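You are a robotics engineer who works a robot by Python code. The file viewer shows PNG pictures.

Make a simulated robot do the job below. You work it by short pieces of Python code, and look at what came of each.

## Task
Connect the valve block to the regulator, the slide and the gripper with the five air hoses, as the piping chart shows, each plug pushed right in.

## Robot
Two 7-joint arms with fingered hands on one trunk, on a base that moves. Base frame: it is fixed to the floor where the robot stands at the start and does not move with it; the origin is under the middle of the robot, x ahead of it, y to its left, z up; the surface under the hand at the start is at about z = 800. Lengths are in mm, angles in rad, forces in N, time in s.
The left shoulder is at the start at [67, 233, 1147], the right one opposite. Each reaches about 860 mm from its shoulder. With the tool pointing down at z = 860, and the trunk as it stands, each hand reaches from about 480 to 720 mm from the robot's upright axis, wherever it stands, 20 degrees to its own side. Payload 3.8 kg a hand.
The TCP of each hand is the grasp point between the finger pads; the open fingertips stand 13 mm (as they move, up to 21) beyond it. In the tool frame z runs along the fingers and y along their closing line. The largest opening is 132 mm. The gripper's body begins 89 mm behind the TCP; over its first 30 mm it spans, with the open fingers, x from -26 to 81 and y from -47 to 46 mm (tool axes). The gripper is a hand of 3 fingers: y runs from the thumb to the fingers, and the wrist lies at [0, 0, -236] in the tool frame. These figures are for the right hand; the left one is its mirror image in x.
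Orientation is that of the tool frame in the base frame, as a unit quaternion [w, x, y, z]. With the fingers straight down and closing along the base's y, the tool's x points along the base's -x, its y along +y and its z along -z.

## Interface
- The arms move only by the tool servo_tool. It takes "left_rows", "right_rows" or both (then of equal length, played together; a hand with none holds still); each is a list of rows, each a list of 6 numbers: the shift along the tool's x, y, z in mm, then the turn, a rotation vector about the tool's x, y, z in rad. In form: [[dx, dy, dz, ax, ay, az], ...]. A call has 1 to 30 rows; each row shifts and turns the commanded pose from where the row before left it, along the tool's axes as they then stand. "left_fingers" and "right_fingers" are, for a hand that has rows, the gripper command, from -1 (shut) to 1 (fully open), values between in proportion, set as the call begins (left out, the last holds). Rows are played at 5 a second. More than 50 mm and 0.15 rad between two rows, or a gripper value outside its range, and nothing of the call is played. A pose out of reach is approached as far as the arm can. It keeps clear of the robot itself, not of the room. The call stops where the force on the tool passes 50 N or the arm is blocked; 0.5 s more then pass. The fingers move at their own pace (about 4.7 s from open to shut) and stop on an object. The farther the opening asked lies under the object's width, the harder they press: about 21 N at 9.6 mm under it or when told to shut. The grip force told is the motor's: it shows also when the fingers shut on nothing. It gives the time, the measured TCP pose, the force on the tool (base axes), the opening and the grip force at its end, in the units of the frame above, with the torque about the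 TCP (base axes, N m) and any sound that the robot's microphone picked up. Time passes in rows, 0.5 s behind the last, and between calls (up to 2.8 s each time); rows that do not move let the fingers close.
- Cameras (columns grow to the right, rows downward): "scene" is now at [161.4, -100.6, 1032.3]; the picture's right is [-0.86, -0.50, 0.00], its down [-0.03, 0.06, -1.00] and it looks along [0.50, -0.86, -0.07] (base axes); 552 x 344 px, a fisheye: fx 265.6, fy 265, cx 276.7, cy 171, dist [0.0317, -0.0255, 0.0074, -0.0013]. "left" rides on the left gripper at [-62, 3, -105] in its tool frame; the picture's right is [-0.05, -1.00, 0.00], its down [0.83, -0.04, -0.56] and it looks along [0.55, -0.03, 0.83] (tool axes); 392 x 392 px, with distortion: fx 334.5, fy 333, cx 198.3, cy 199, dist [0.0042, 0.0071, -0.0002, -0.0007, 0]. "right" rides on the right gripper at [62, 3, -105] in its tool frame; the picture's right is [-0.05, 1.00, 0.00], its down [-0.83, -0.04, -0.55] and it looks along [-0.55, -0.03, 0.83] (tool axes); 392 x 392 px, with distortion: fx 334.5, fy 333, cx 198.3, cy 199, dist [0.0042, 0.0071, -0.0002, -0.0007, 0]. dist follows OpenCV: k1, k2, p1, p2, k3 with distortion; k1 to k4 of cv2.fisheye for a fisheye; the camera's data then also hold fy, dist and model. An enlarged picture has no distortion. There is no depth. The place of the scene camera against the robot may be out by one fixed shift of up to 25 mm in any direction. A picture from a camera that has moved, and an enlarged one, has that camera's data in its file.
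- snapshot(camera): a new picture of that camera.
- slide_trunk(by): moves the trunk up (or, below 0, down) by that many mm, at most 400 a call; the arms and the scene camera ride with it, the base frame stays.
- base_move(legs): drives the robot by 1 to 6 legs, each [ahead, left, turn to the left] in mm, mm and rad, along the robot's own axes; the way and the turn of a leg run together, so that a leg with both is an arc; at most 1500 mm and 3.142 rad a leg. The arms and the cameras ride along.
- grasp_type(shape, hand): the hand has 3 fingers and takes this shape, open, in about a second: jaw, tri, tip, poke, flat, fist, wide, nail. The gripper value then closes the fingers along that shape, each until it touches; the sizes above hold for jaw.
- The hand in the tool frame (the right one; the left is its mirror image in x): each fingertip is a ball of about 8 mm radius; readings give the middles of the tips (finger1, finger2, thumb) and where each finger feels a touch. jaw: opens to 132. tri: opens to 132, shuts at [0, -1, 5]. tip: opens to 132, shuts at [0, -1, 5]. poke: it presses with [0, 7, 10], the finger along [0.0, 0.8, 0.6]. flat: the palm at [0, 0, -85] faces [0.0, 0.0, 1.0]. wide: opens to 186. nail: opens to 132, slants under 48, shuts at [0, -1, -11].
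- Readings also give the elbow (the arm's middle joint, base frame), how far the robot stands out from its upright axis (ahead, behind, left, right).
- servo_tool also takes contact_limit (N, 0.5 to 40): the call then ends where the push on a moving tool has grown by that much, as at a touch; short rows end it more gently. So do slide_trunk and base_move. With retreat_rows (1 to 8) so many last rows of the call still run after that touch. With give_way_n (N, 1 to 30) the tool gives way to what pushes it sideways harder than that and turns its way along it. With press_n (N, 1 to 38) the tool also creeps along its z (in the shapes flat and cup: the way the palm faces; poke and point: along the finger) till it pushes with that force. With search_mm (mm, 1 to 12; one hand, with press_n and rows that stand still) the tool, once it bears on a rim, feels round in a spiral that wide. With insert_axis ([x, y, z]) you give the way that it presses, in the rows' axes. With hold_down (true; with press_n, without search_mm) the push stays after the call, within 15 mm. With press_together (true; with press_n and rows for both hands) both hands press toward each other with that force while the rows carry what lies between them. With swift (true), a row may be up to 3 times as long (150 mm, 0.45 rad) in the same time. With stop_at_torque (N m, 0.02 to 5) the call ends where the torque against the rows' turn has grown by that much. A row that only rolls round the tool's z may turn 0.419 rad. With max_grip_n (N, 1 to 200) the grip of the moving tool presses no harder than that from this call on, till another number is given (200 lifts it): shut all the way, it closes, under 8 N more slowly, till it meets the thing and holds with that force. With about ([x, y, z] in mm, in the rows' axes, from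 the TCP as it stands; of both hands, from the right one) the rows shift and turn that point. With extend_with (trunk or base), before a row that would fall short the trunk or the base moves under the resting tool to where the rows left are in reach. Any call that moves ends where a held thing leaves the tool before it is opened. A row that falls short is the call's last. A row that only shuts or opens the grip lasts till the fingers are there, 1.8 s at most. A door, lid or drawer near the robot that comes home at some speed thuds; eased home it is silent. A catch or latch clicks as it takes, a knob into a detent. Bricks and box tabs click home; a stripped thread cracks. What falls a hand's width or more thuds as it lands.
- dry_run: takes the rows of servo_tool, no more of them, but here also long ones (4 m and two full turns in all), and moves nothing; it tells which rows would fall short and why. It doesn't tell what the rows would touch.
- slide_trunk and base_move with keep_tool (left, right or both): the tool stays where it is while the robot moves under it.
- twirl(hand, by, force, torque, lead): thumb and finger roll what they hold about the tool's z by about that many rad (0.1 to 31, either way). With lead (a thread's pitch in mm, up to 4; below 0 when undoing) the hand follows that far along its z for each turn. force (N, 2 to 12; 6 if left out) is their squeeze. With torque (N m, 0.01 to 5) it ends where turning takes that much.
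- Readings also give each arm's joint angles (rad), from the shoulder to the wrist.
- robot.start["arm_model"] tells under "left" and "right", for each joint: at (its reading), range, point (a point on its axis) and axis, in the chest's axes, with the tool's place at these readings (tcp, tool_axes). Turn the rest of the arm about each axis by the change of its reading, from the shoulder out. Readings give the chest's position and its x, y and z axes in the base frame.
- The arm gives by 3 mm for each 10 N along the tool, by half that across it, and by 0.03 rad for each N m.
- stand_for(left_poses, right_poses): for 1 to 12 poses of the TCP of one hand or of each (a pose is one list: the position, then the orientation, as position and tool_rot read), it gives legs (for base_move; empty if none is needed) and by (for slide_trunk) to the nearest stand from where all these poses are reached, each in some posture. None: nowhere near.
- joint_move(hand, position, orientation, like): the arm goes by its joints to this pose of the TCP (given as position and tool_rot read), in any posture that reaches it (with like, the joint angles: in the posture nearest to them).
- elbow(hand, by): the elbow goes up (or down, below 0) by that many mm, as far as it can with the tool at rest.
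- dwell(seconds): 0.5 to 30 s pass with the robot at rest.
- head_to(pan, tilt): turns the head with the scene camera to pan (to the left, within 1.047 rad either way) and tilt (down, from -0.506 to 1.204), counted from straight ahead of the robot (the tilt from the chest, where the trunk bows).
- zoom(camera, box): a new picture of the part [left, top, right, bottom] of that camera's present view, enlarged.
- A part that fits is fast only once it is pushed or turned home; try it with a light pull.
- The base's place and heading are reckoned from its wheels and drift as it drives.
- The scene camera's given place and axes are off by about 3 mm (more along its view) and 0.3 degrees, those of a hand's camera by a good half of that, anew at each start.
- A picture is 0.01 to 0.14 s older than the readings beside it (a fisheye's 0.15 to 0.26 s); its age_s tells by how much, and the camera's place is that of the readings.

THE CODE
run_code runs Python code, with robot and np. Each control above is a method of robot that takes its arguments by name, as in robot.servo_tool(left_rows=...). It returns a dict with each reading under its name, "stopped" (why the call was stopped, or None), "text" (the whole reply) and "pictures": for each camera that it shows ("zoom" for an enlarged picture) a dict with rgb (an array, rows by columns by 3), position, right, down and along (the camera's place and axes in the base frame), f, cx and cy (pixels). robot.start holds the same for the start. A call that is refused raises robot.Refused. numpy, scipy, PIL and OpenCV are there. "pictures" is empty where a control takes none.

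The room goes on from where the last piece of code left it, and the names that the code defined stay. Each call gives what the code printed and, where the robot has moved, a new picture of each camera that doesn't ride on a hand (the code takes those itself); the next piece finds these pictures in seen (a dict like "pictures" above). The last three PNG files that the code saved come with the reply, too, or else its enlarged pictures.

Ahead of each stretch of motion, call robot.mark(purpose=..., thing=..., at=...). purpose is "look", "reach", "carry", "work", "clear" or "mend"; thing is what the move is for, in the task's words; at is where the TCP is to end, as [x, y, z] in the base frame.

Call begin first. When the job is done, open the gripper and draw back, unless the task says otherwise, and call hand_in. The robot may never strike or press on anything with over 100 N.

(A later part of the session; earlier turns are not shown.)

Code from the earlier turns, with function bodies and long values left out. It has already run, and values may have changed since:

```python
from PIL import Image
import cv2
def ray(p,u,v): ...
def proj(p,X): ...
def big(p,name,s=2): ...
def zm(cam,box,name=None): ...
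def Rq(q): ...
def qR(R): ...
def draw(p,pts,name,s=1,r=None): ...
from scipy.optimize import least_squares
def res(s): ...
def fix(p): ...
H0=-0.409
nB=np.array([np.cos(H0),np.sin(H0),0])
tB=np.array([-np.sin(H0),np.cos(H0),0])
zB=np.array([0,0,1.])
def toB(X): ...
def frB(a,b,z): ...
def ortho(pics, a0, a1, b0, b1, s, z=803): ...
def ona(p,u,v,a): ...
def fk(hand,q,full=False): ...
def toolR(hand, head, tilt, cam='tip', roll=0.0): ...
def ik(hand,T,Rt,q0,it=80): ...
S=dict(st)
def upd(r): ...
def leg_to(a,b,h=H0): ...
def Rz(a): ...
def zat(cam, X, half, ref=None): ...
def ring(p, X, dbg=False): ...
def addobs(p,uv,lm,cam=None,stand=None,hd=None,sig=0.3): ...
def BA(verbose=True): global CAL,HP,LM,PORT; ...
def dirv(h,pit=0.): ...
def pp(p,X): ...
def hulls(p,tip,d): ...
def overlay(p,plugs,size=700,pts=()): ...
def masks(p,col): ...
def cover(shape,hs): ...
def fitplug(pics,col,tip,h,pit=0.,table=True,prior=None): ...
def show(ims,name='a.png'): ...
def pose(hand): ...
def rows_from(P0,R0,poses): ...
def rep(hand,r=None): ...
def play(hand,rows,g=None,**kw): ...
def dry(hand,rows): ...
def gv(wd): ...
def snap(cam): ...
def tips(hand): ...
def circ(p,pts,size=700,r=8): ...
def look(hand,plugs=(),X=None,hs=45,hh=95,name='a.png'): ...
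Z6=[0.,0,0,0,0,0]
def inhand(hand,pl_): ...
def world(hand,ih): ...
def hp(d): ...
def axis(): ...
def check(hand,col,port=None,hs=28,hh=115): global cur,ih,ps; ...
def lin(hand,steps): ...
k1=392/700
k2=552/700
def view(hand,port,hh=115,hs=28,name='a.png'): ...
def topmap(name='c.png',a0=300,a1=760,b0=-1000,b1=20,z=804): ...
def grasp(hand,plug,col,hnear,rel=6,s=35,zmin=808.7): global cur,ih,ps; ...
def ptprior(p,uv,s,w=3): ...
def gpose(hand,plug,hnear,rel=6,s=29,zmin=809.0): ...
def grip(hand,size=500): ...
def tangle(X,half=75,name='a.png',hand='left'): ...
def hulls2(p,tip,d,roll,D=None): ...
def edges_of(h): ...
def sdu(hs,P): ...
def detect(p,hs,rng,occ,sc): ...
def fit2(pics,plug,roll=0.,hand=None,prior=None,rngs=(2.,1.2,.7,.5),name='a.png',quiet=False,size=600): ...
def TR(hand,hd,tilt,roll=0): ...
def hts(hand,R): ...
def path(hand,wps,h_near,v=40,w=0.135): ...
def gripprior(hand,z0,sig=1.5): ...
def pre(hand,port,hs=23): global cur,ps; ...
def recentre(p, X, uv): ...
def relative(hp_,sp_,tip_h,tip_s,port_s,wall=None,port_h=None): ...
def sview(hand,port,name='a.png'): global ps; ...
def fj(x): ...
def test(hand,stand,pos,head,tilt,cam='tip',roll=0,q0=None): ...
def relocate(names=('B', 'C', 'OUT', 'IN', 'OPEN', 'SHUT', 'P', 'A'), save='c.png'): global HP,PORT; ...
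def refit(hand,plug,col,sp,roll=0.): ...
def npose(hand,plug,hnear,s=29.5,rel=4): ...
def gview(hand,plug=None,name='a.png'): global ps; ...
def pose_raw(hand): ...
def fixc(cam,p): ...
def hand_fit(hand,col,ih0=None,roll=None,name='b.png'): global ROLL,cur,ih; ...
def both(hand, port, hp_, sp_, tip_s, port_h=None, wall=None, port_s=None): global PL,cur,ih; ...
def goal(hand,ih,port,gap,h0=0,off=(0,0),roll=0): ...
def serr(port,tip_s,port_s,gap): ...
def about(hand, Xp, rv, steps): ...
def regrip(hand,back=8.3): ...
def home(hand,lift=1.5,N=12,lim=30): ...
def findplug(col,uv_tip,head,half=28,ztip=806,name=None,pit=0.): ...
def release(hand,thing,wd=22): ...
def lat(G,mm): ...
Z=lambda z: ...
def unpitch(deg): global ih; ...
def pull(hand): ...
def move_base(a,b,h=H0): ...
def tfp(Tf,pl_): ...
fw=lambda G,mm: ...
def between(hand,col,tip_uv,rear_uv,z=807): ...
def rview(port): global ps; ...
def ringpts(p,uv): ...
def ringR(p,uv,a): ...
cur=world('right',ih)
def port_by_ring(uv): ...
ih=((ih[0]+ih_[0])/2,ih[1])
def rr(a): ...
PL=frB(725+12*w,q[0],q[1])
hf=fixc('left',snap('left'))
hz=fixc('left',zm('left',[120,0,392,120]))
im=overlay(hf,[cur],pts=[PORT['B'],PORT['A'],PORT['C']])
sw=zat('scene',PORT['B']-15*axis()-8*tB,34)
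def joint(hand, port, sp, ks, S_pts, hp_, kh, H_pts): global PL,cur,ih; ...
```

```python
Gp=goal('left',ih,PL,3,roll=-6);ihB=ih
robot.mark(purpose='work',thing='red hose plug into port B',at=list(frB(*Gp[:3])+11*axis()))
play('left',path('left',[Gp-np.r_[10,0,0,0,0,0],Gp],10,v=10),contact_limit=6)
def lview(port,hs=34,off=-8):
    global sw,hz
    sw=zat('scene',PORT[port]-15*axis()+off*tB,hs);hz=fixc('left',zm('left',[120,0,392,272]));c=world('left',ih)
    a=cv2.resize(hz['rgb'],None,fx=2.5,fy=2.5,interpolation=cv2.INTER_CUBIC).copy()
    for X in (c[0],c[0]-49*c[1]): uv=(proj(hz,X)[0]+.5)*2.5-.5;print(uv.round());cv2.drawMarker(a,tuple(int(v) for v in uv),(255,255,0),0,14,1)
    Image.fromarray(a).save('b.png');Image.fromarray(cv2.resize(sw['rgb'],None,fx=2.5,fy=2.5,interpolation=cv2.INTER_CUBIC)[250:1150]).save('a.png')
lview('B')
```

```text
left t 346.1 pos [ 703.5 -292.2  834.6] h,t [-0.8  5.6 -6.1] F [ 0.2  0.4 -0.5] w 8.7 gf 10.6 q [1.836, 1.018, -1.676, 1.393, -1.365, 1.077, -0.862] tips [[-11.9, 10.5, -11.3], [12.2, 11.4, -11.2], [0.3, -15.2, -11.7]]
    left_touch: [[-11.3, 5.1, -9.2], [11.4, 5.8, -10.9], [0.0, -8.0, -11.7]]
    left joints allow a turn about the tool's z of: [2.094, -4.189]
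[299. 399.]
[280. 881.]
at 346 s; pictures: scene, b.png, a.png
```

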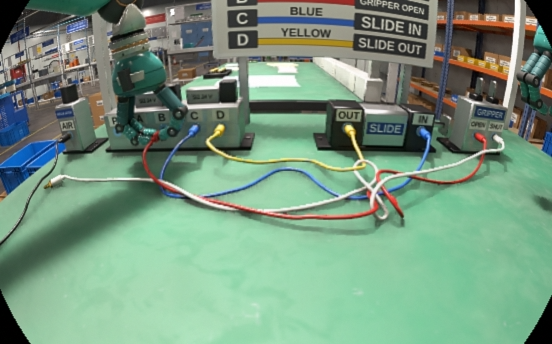

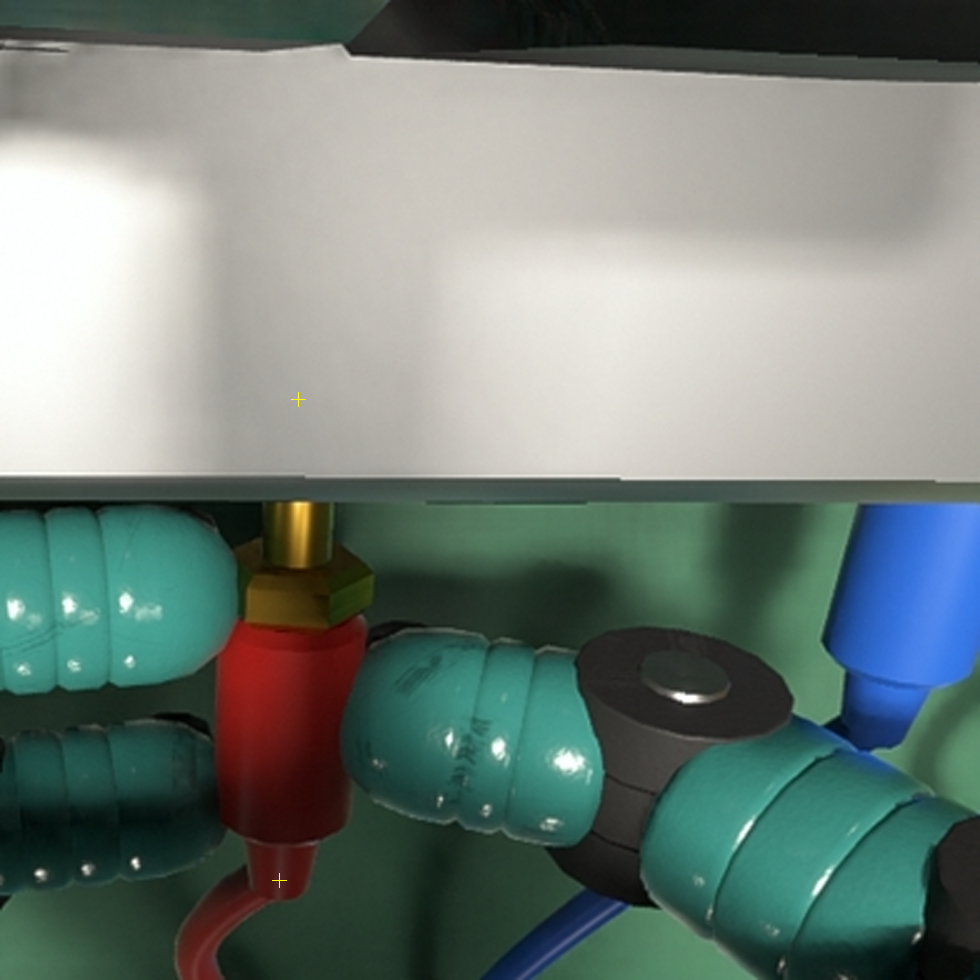

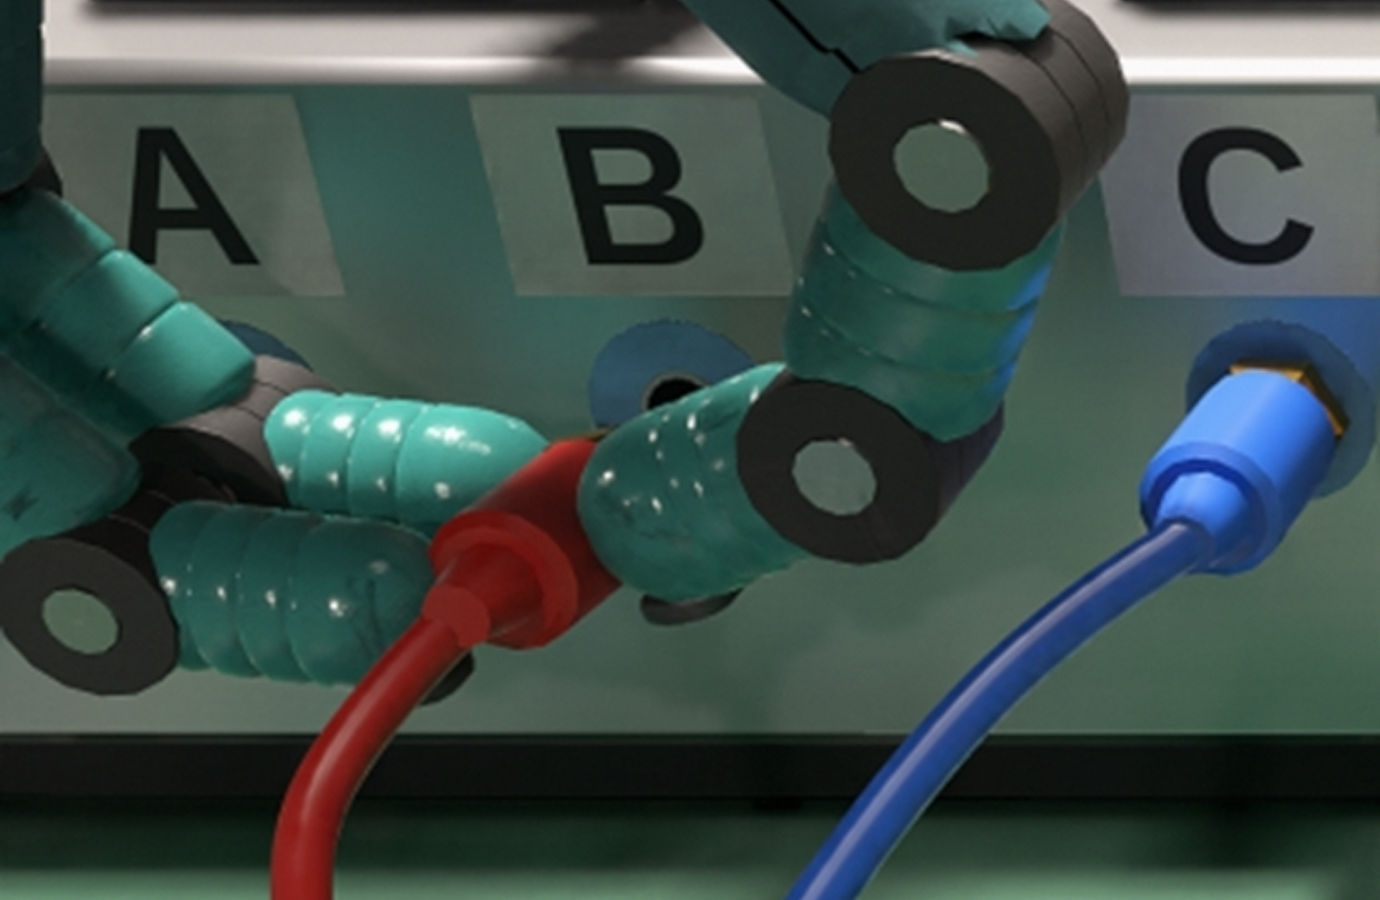

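```python
def resid(hand,port,sp,ks,S_pts,hp_,kh,H_pts):
    c0=world(hand,ih);n=axis()
    def pt(x,nm):
        if nm=='tip': return c0[0]
        if nm=='cone': return c0[0]-49*c0[1]
        if nm.endswith('c'): return PORT[nm[:-1]]+x[:3]-35.5*n
        return PORT[nm]+x[:3]
    rs={k:ray(sp,(u+.5)/ks-.5,(v+.5)/ks-.5) for k,(u,v) in S_pts.items()};rh={k:ray(hp_,(u+.5)/kh-.5,(v+.5)/kh-.5) for k,(u,v) in H_pts.items()}
    x0=PL-PORT[port]
    def f(x): return np.r_[np.concatenate([np.cross(pt(x,k)-o-x[3:],d)/.3 for k,(o,d) in rs.items()]+[np.cross(pt(x,k)-o,d)/.3 for k,(o,d) in rh.items()]),(x[:3]-x0)/2,x[3:]/3]
    so=least_squares(f,np.r_[x0,0,0,0]);e=toB(c0[0]-pt(so.x,port));print('port',toB(pt(so.x,port)).round(1),'tip-port',e.round(1),'maxres',abs(so.fun).max().round(1),'dir',toB(c0[1]).round(3),toB(n).round(3));return e
e=resid('left','B',sw,2.5,dict(B=(685,661),C=(1281,661),cone=(454,867),Cc=(1183,797)),hz,2.5,dict(Cc=(877,733)))
```

```text
port [ 735.3 -292.7  850.1] tip-port [-3.1  0.4 -1.1] maxres 2.3 dir [ 1.     0.001 -0.003] [ 1.    -0.006  0.   ]
at 346 s; pictures: none, as the robot has not moved
```

```python
n=axis()
play('left',lin('left',[1.4*zB-0.4*tB]+[1.8*n]*9),contact_limit=8)
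lview('B')
```

```text
STOPPED stopped in row 10 (left hand): the force on the tool changed by as much as was asked; the commanded pose now lies on the row's line, as far along as the tool got
left t 351.4 pos [ 713.5 -292.7  834.1] h,t [-0.7  5.8 -6. ] F [-2.2  2.4  1.6] w 8.6 gf 11.3 q [1.852, 0.991, -1.696, 1.337, -1.333, 1.075, -0.897] tips [[-12.0, 10.8, -12.1], [11.7, 10.0, -10.9], [0.0, -15.0, -11.3]]
    left_touch: [[-12.0, 6.3, -9.0], [11.2, 4.9, -10.8], [0.0, -8.9, -11.1]]
    left joints allow a turn about the tool's z of: [2.094, -4.014]
    stopped in row 10 (left hand): the force on the tool changed by as much as was asked; the commanded pose now lies on the row's line, as far along as the tool got
[299. 399.]
[280. 881.]
at 351 s; pictures: scene, b.png, a.png
```

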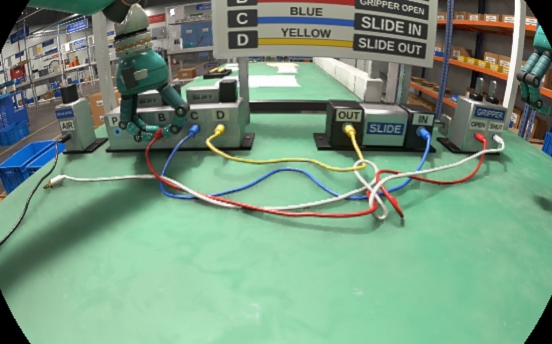

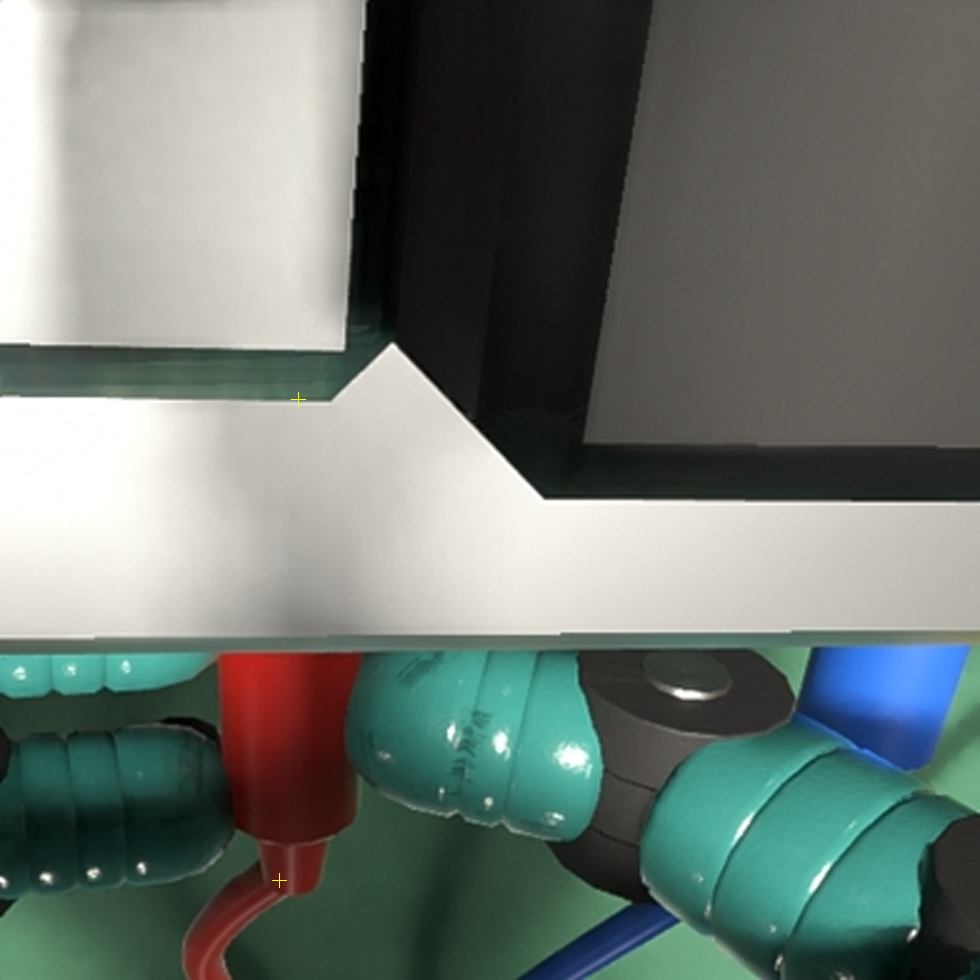

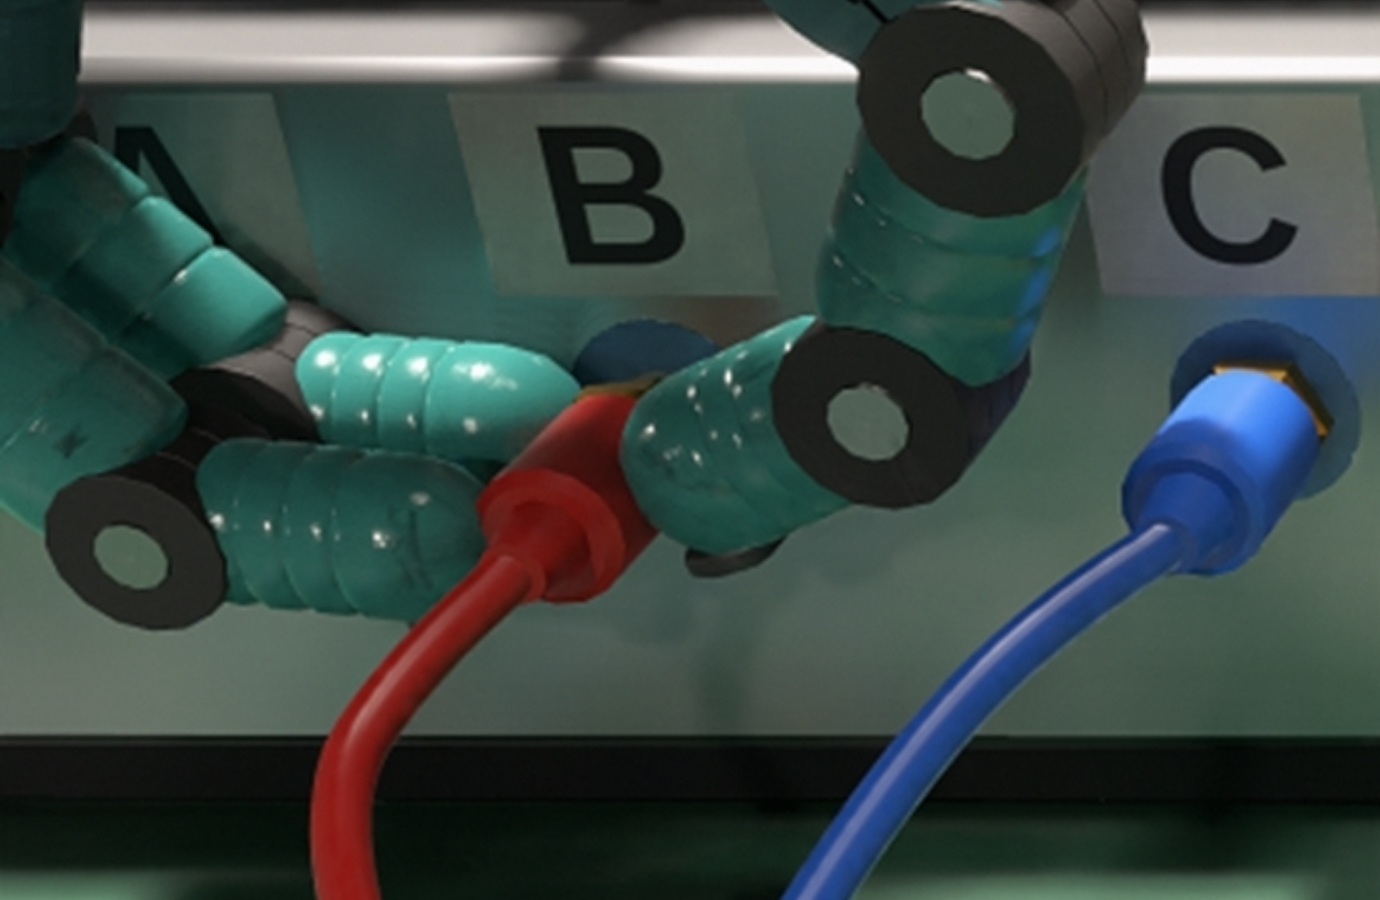

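```python
F=toB(S['left_wrist_force'])[0]
play('left',lin('left',[F*.3*n+.9*tB+.3*zB,0*n,0*n]+[-8.7/3*n]*3),gv(14.5))
play('left',[Z6]*2,-1,max_grip_n=16)
lview('B')
```

```text
left t 352.9 pos [ 704.9 -292.6  836.1] h,t [-0.7  5.6 -6.1] F [-0.2  0.7  0.4] w 14.0 gf 0.0 q [1.855, 1.014, -1.7, 1.386, -1.346, 1.068, -0.871] tips [[-11.5, 14.0, -12.4], [11.4, 15.0, -11.1], [-1.2, -18.0, -10.6]]
    left joints allow a turn about the tool's z of: [2.094, -4.189]
left t 354.5 pos [ 704.6 -292.7  836.2] h,t [-0.7  5.6 -6.1] F [-0.7 -0.2  0. ] w 6.0 gf 14.3 q [1.855, 1.014, -1.7, 1.386, -1.346, 1.068, -0.871] tips [[-12.0, 11.9, -10.7], [12.1, 7.2, -10.4], [0.1, -13.0, -13.0]]
    left_mean force: [-0.46, 0.19, 0.23]
    left_touch: [[-11.7, 6.2, -9.6], [4.2, 6.0, -10.5], [0.2, -6.7, -11.2]]
    right_mean force: [0.09, -0.23, -0.11]
    left joints allow a turn about the tool's z of: [2.094, -4.189]
[299. 399.]
[280. 881.]
at 355 s; pictures: scene, b.png, a.png
```

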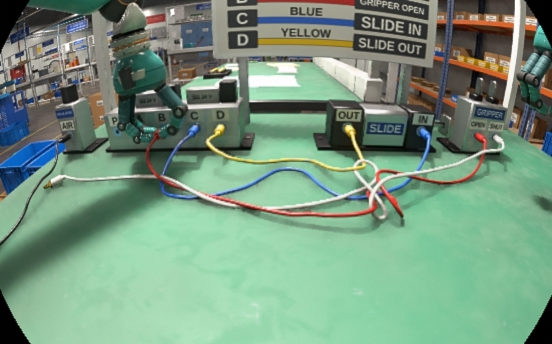

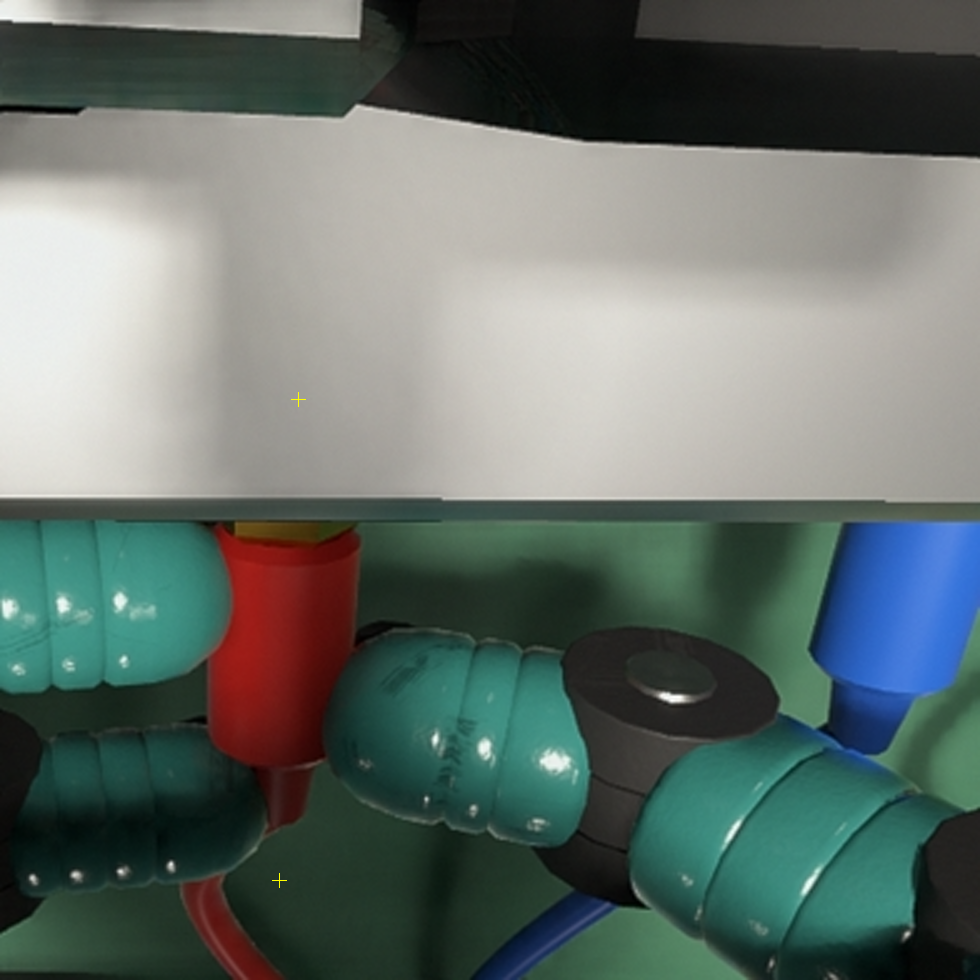

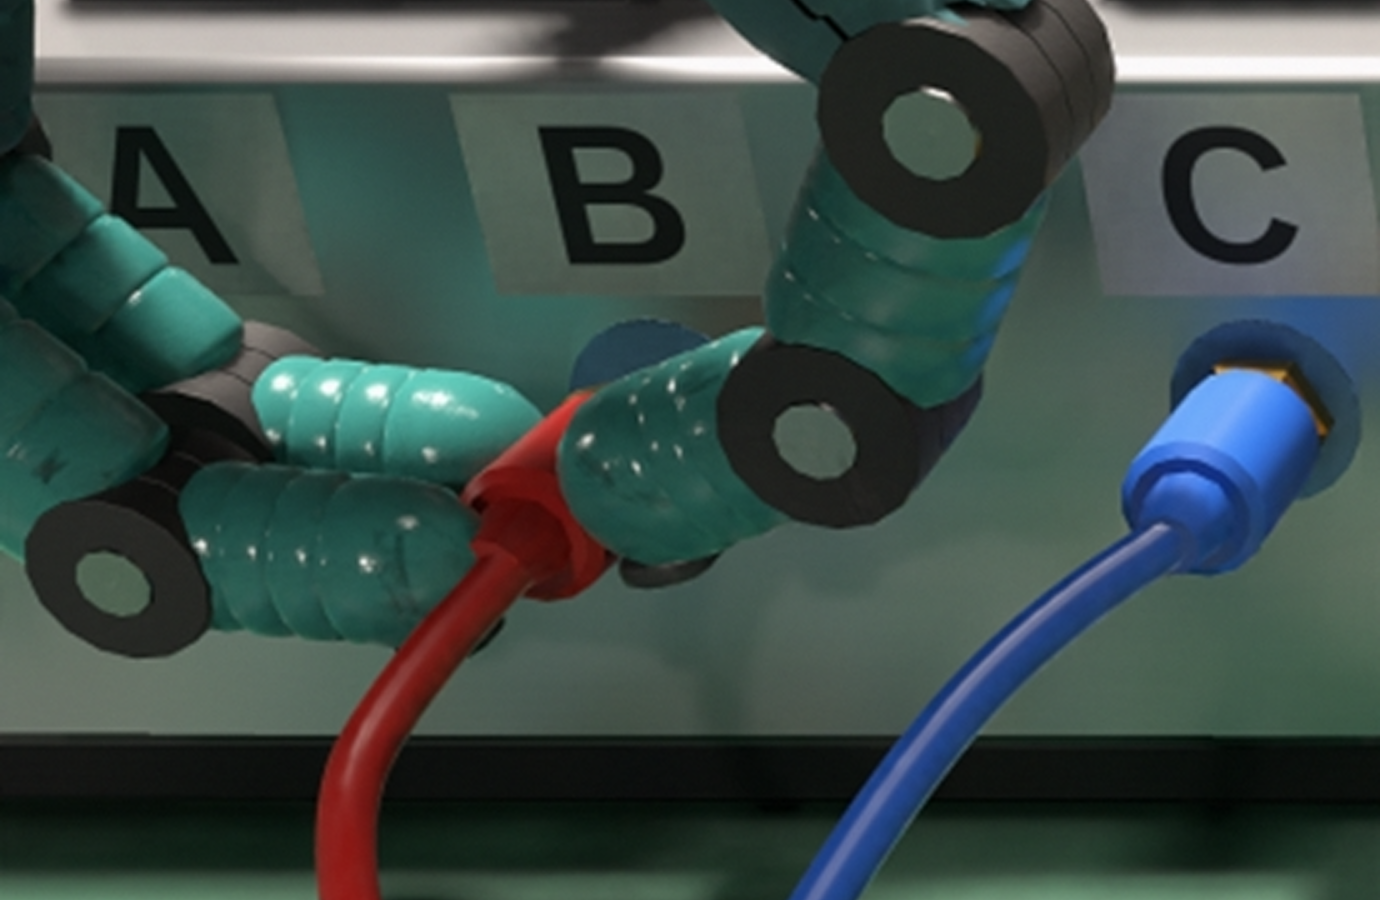

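```python
ok=home('left',lift=.6,N=11);print('snap',ok)
if ok: pull('left')
lview('B')
```

```text
left t 357.2 pos [ 711.1 -291.8  836.1] h,t [-0.7  5.1 -5.9] F [-19.8   0.    2.2] w 5.1 gf 15.9 q [1.847, 0.981, -1.689, 1.314, -1.323, 1.093, -0.915] tips [[-12.0, 11.9, -10.7], [12.1, 7.2, -10.4], [0.1, -13.0, -13.0]]
    left_touch: [[-11.1, 6.1, -9.2], [5.5, 5.8, -10.5], [-0.4, -6.4, -10.7]]
    left joints allow a turn about the tool's z of: [2.094, -4.189]
    heard: snap
snap True
left t 358.3 pos [ 711.4 -293.   834.9] h,t [-0.8  5.8 -6. ] F [ 0.3 -0.5  0.8] w 4.4 gf 15.4 q [1.85, 0.998, -1.689, 1.347, -1.339, 1.079, -0.892] tips [[-11.9, 12.2, -10.2], [12.1, 7.2, -10.4], [0.1, -13.0, -13.0]]
    left_touch: [[-10.4, 5.1, -9.1], [4.3, 6.0, -10.0], [0.5, -7.2, -11.1]]
    left joints allow a turn about the tool's z of: [2.094, -4.014]
pull 0.3 N; moved 0.3
[299. 399.]
[280. 881.]
at 358 s; pictures: scene, b.png, a.png
```

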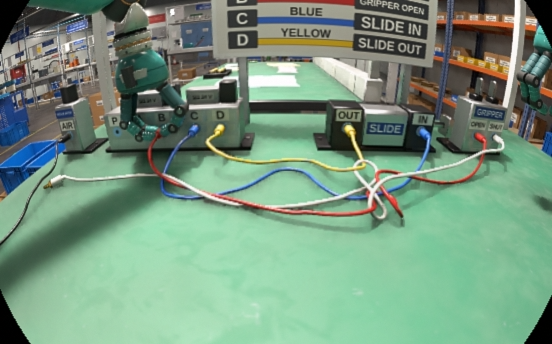

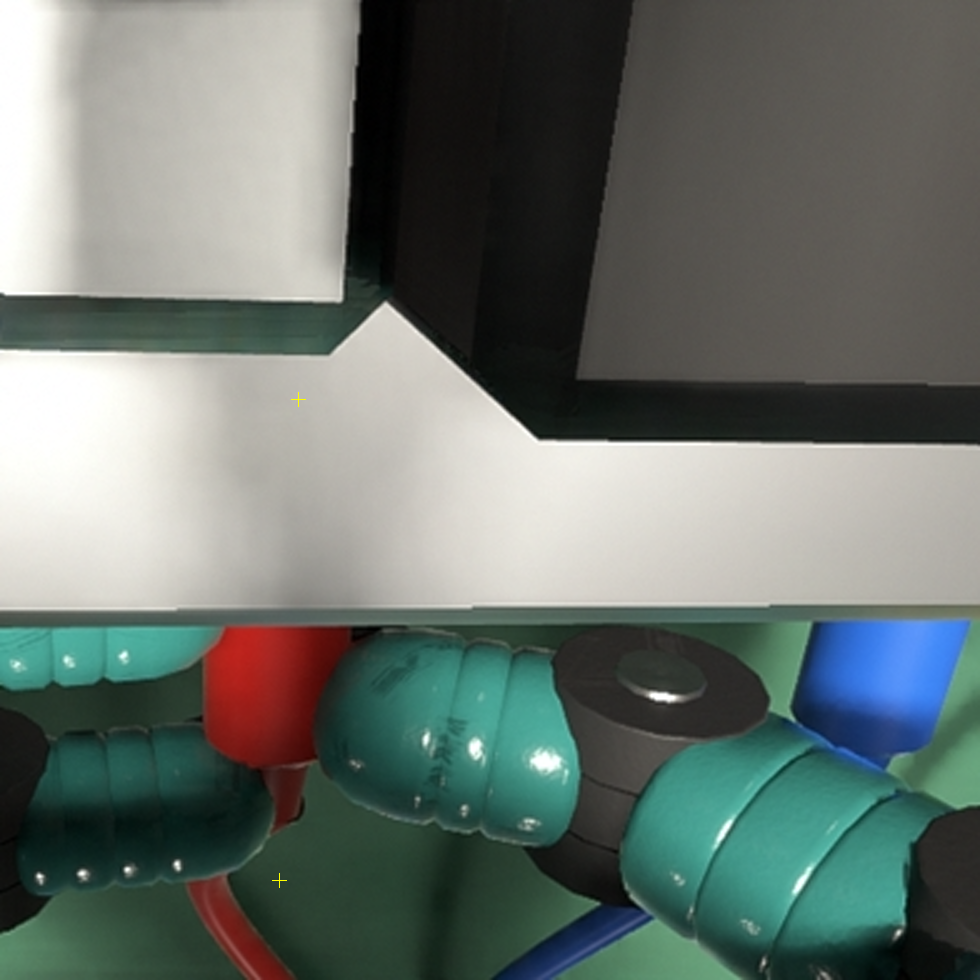

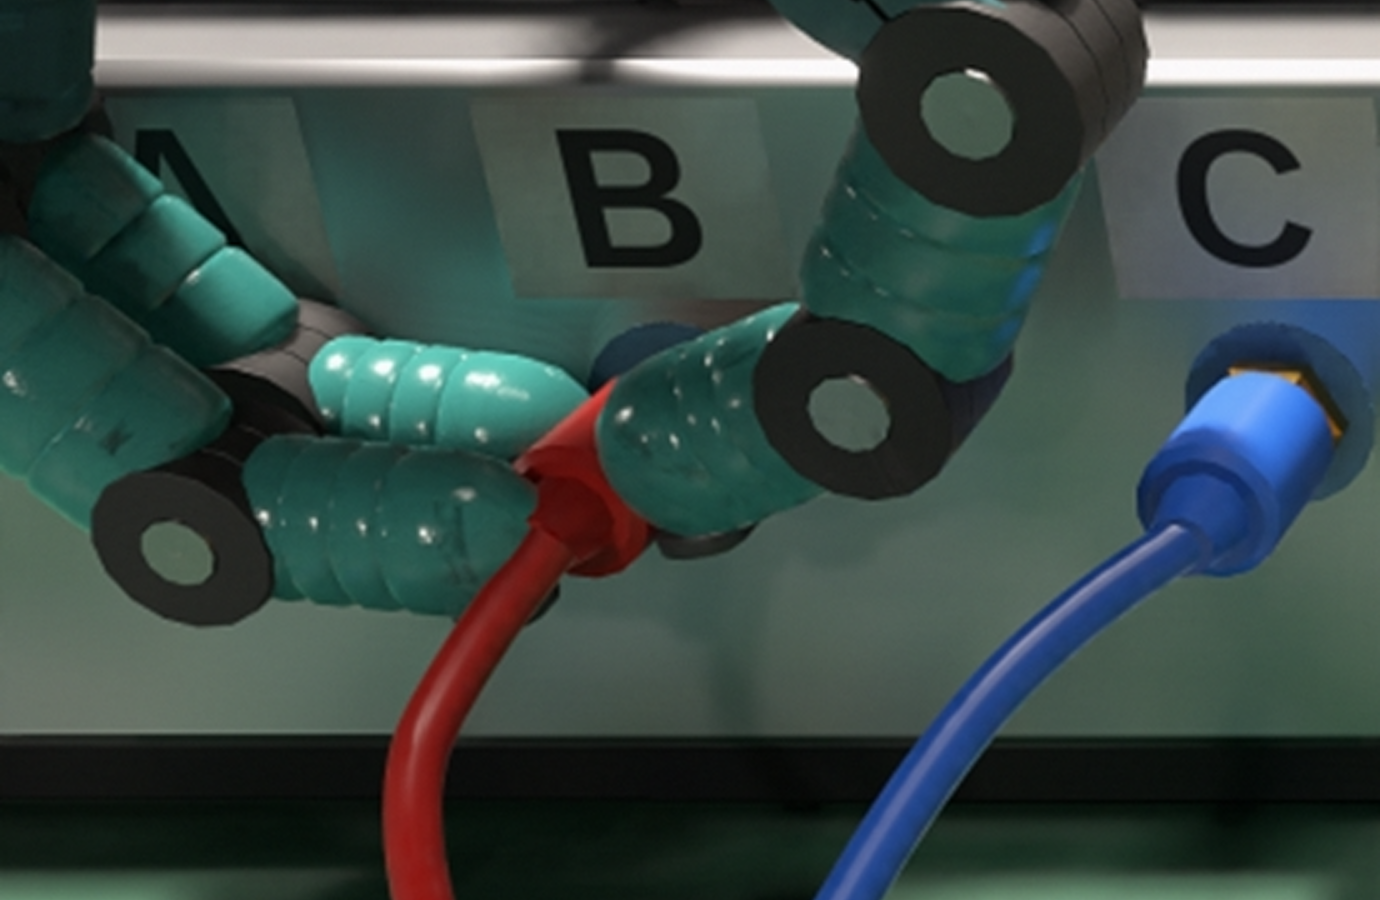

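```python
play('left',lin('left',[-1.3*n]*2))
lview('B')
w2,pw2,im2=findplug('white',(47,187),110,half=22)
print(toB(w2[0]).round(1),toB(w2[0]-29.5*w2[1]).round(1),np.degrees(hp(w2[1]))-[np.degrees(H0),0])
show([im2],'b.png');topmap()
```

```text
left t 358.9 pos [ 711.1 -293.   835. ] h,t [-0.8  5.9 -6. ] F [ 5.7 -0.9 -0.1] w 4.3 gf 15.9 q [1.85, 1.004, -1.689, 1.356, -1.342, 1.075, -0.887] tips [[-11.9, 12.2, -10.2], [12.1, 7.2, -10.4], [0.1, -13.0, -13.0]]
    left_touch: [[-11.1, 7.2, -9.5], [4.7, 6.4, -9.8], [-0.2, -7.5, -11.2]]
    left joints allow a turn about the tool's z of: [2.094, -4.014]
[299. 399.]
[280. 881.]
plug tip [597.964 -96.803 805.252] head 125.4 pitch -9.3 score -273
plug tip [598.2 -96.6 805.2] head 123.3 pitch -9.5 med res 0.007 300
[598.2 -96.6 805.2] [ 614.2 -120.9  810.1] [123.325  -9.518]
at 359 s; pictures: scene, a.png, b.png, c.png
```

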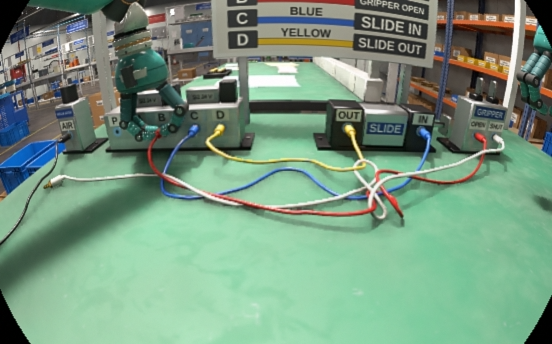

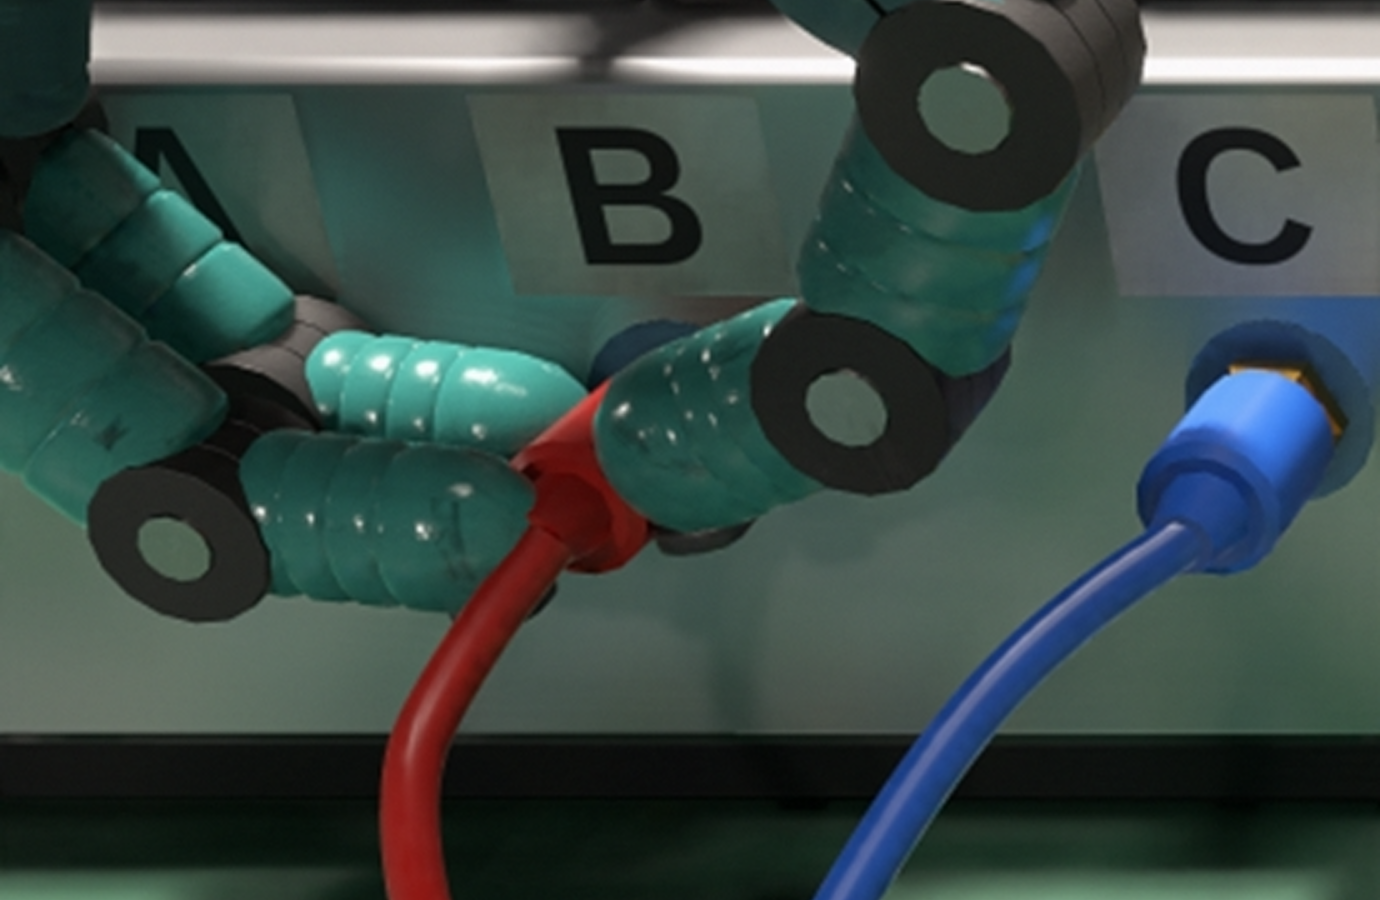

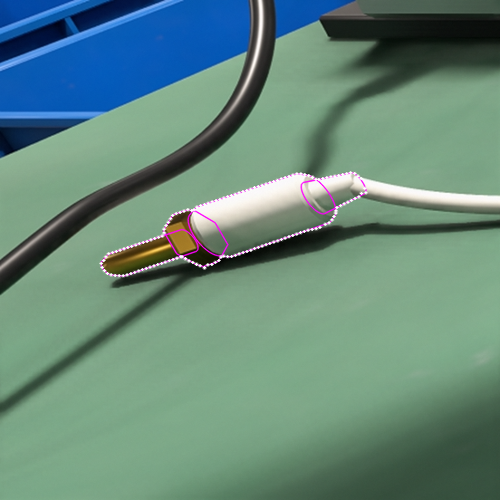

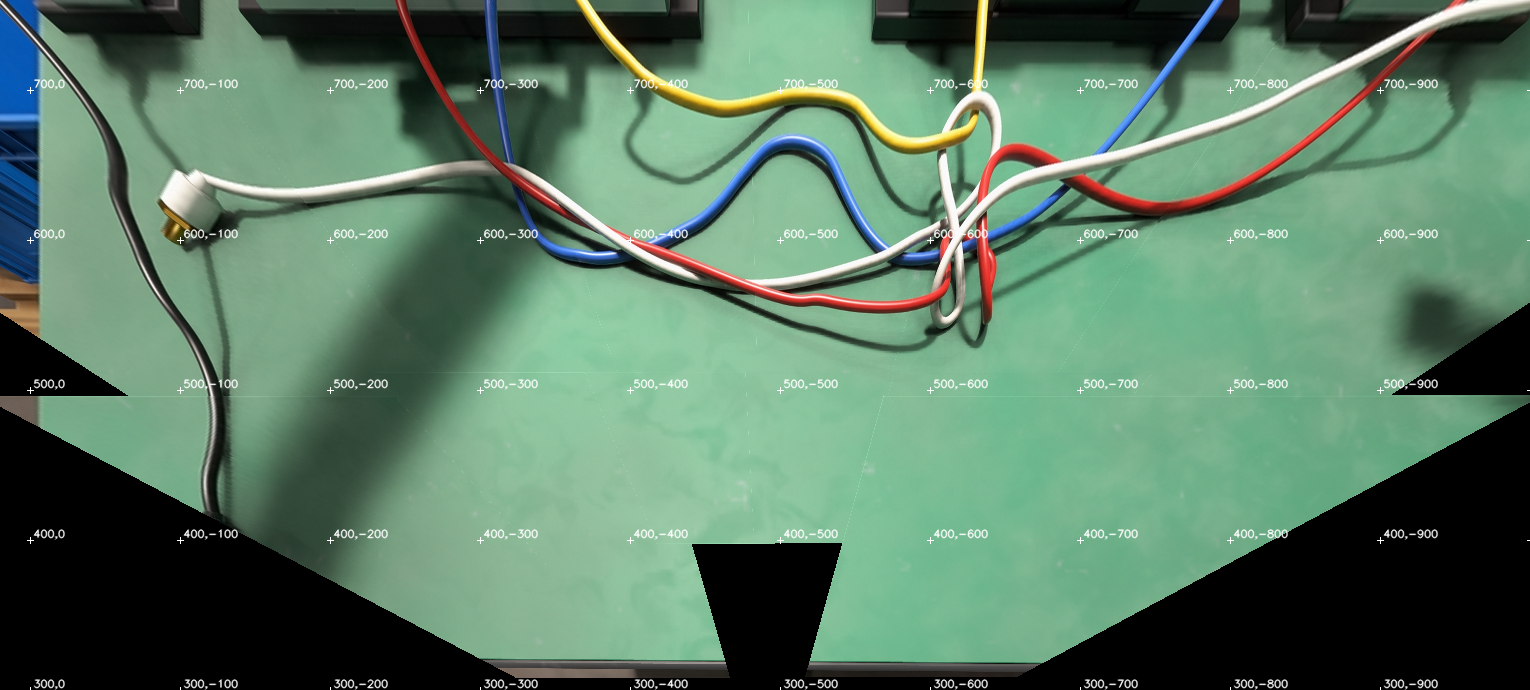

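```python
G=npose('left',w2,123);print(G)
U=release('left','red hose plug',wd=21)
robot.mark(purpose='reach',thing='white hose plug',at=list(frB(*G[:3])))
Q=G+fw(G,-32)+Z(32)
rows=path('left',[U,(675,-275,885,15,3,-3),(640,-175,870,100,-3,0),Q],0)
dry('left',rows);play('left',rows,gv(22))
w2b=refit('left',w2,'white',pw2)
print(toB(w2b[0]).round(1),toB(w2b[0]-29.5*w2b[1]).round(1),np.degrees(hp(w2b[1]))-[np.degrees(H0),0])
show([cv2.resize(snap('left')['rgb'],(700,700)),cv2.resize(zat('scene',w2[0]-25*w2[1]+25*zB,48)['rgb'],(700,700))],'c.png')
```

```text
[ 614.41  -122.111  798.004  123.325   -5.518    0.   ]
left t 359.9 pos [ 709.5 -293.3  834.8] h,t [-0.8  5.6 -6.1] F [-1.  -0.1  0. ] w 20.5 gf 0.2 q [1.848, 0.998, -1.689, 1.349, -1.34, 1.079, -0.892] tips [[-11.4, 18.7, -11.3], [11.9, 18.8, -11.1], [-0.2, -20.2, -12.8]]
    left_mean force: [0.58, -0.39, 0.46]
    right_mean force: [0.01, 0.11, -0.13]
    left joints allow a turn about the tool's z of: [2.094, -4.014]
19 every row is in reach
left fingertips at the last pose, as now bent (base frame): [[502.0, -378.0, 841.0], [506.0, -402.0, 843.0], [542.0, -384.0, 843.0]]
left t 364.2 pos [ 633.3 -147.8  830. ] h,t [122.9  -5.4  -0.2] F [-0.3  0.3 -0.9] w 20.4 gf 0.0 q [1.908, 1.363, -1.922, 1.588, -1.262, 0.988, 1.061] tips [[-11.4, 18.7, -11.3], [11.9, 18.8, -11.1], [-0.2, -20.2, -12.8]]
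    left joints allow a turn about the tool's z of: [4.014, -2.094]
plug tip [594.329 -93.263 804.846] head 124.1 pitch -10.4 score -249
plug tip [594.3 -93.6 805.2] head 124.4 pitch -9.5 med res 0.039 182
[594.3 -93.6 805.2] [ 610.7 -117.6  810.1] [124.35  -9.52]
at 364 s; pictures: scene, a.png, c.png
```

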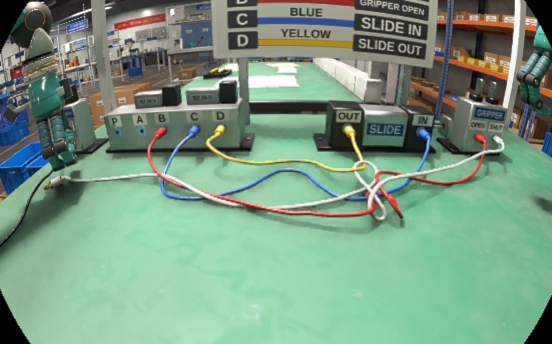

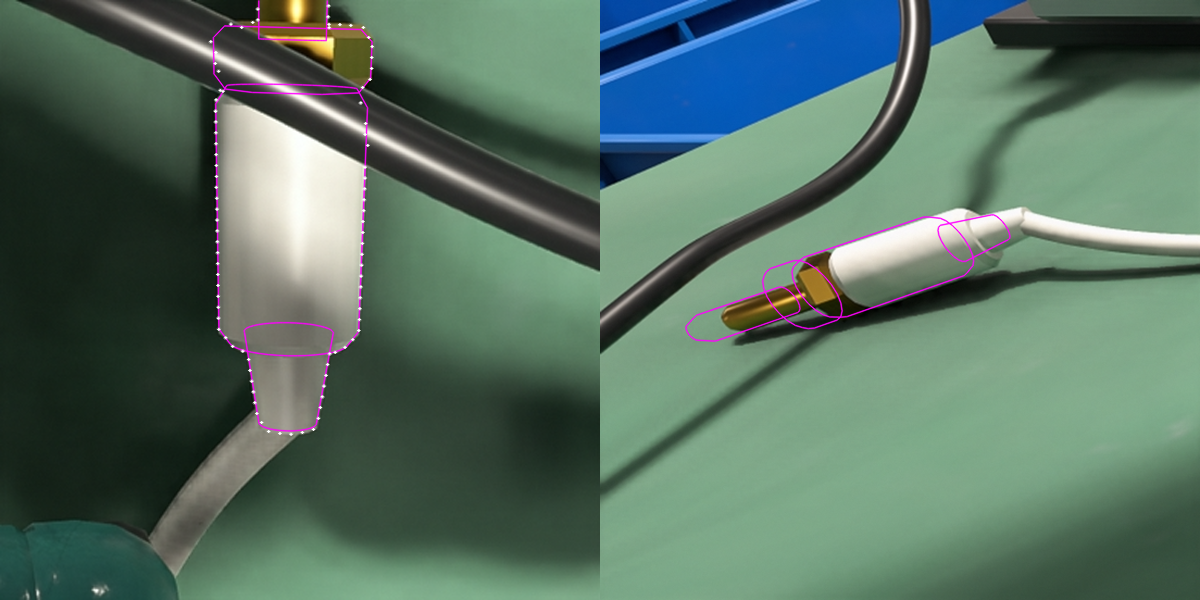

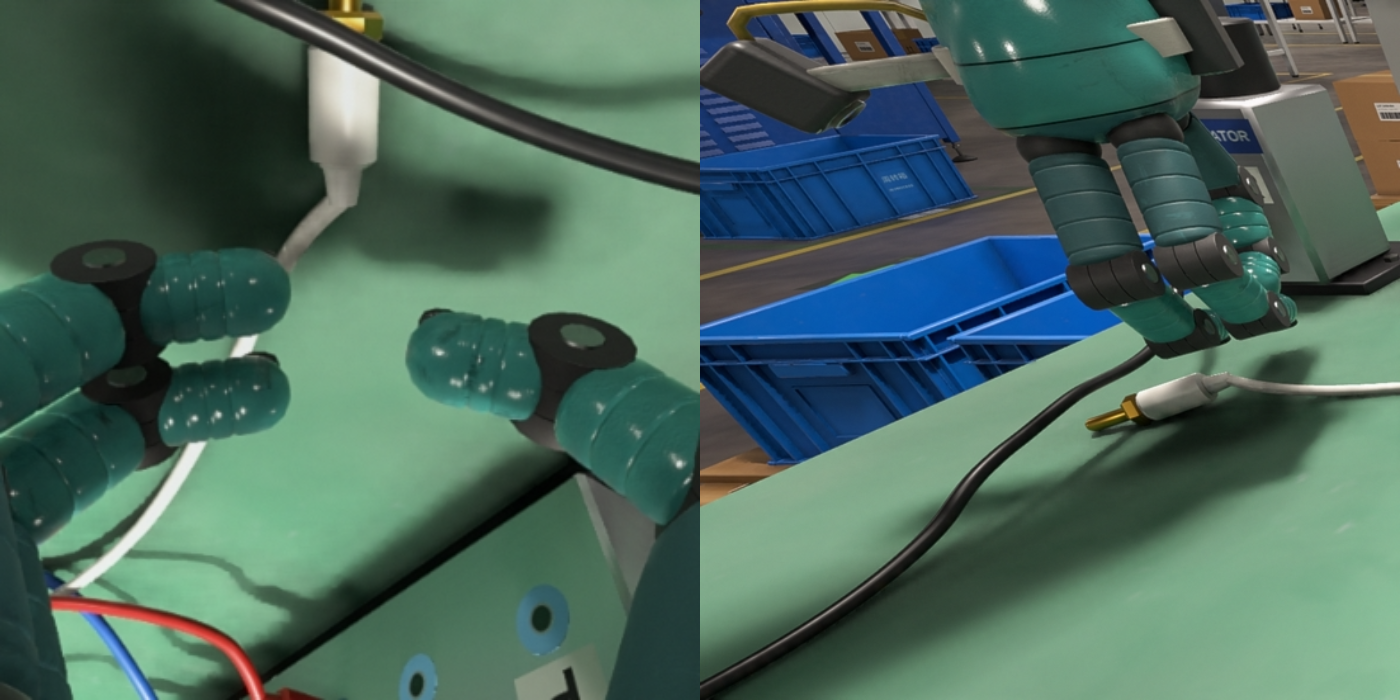

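```python
G=npose('left',w2b,123);G=G+fw(G,-1.5)
rows=path('left',[G+fw(G,-27)+Z(15),G+fw(G,-10)+Z(9),G+fw(G,-1)+Z(4),G+Z(1.0)],123,v=9)
play('left',rows,contact_limit=5)
gview('left',w2b)
```

```text
left t 366.8 pos [ 614.6 -121.3  800.6] h,t [124.5  -5.4   0. ] F [-0.4  0.5 -0.8] w 20.5 gf 0.1 q [1.836, 1.415, -1.939, 1.616, -1.292, 0.915, 1.051] tips [[-11.4, 18.7, -11.3], [11.9, 18.8, -11.1], [-0.2, -20.2, -12.8]]
    left joints allow a turn about the tool's z of: [4.014, -2.094]
in hand: tip [-33.8   1.1  -7.8] dir [-0.997 -0.002  0.072]
at 367 s; pictures: scene, a.png
```

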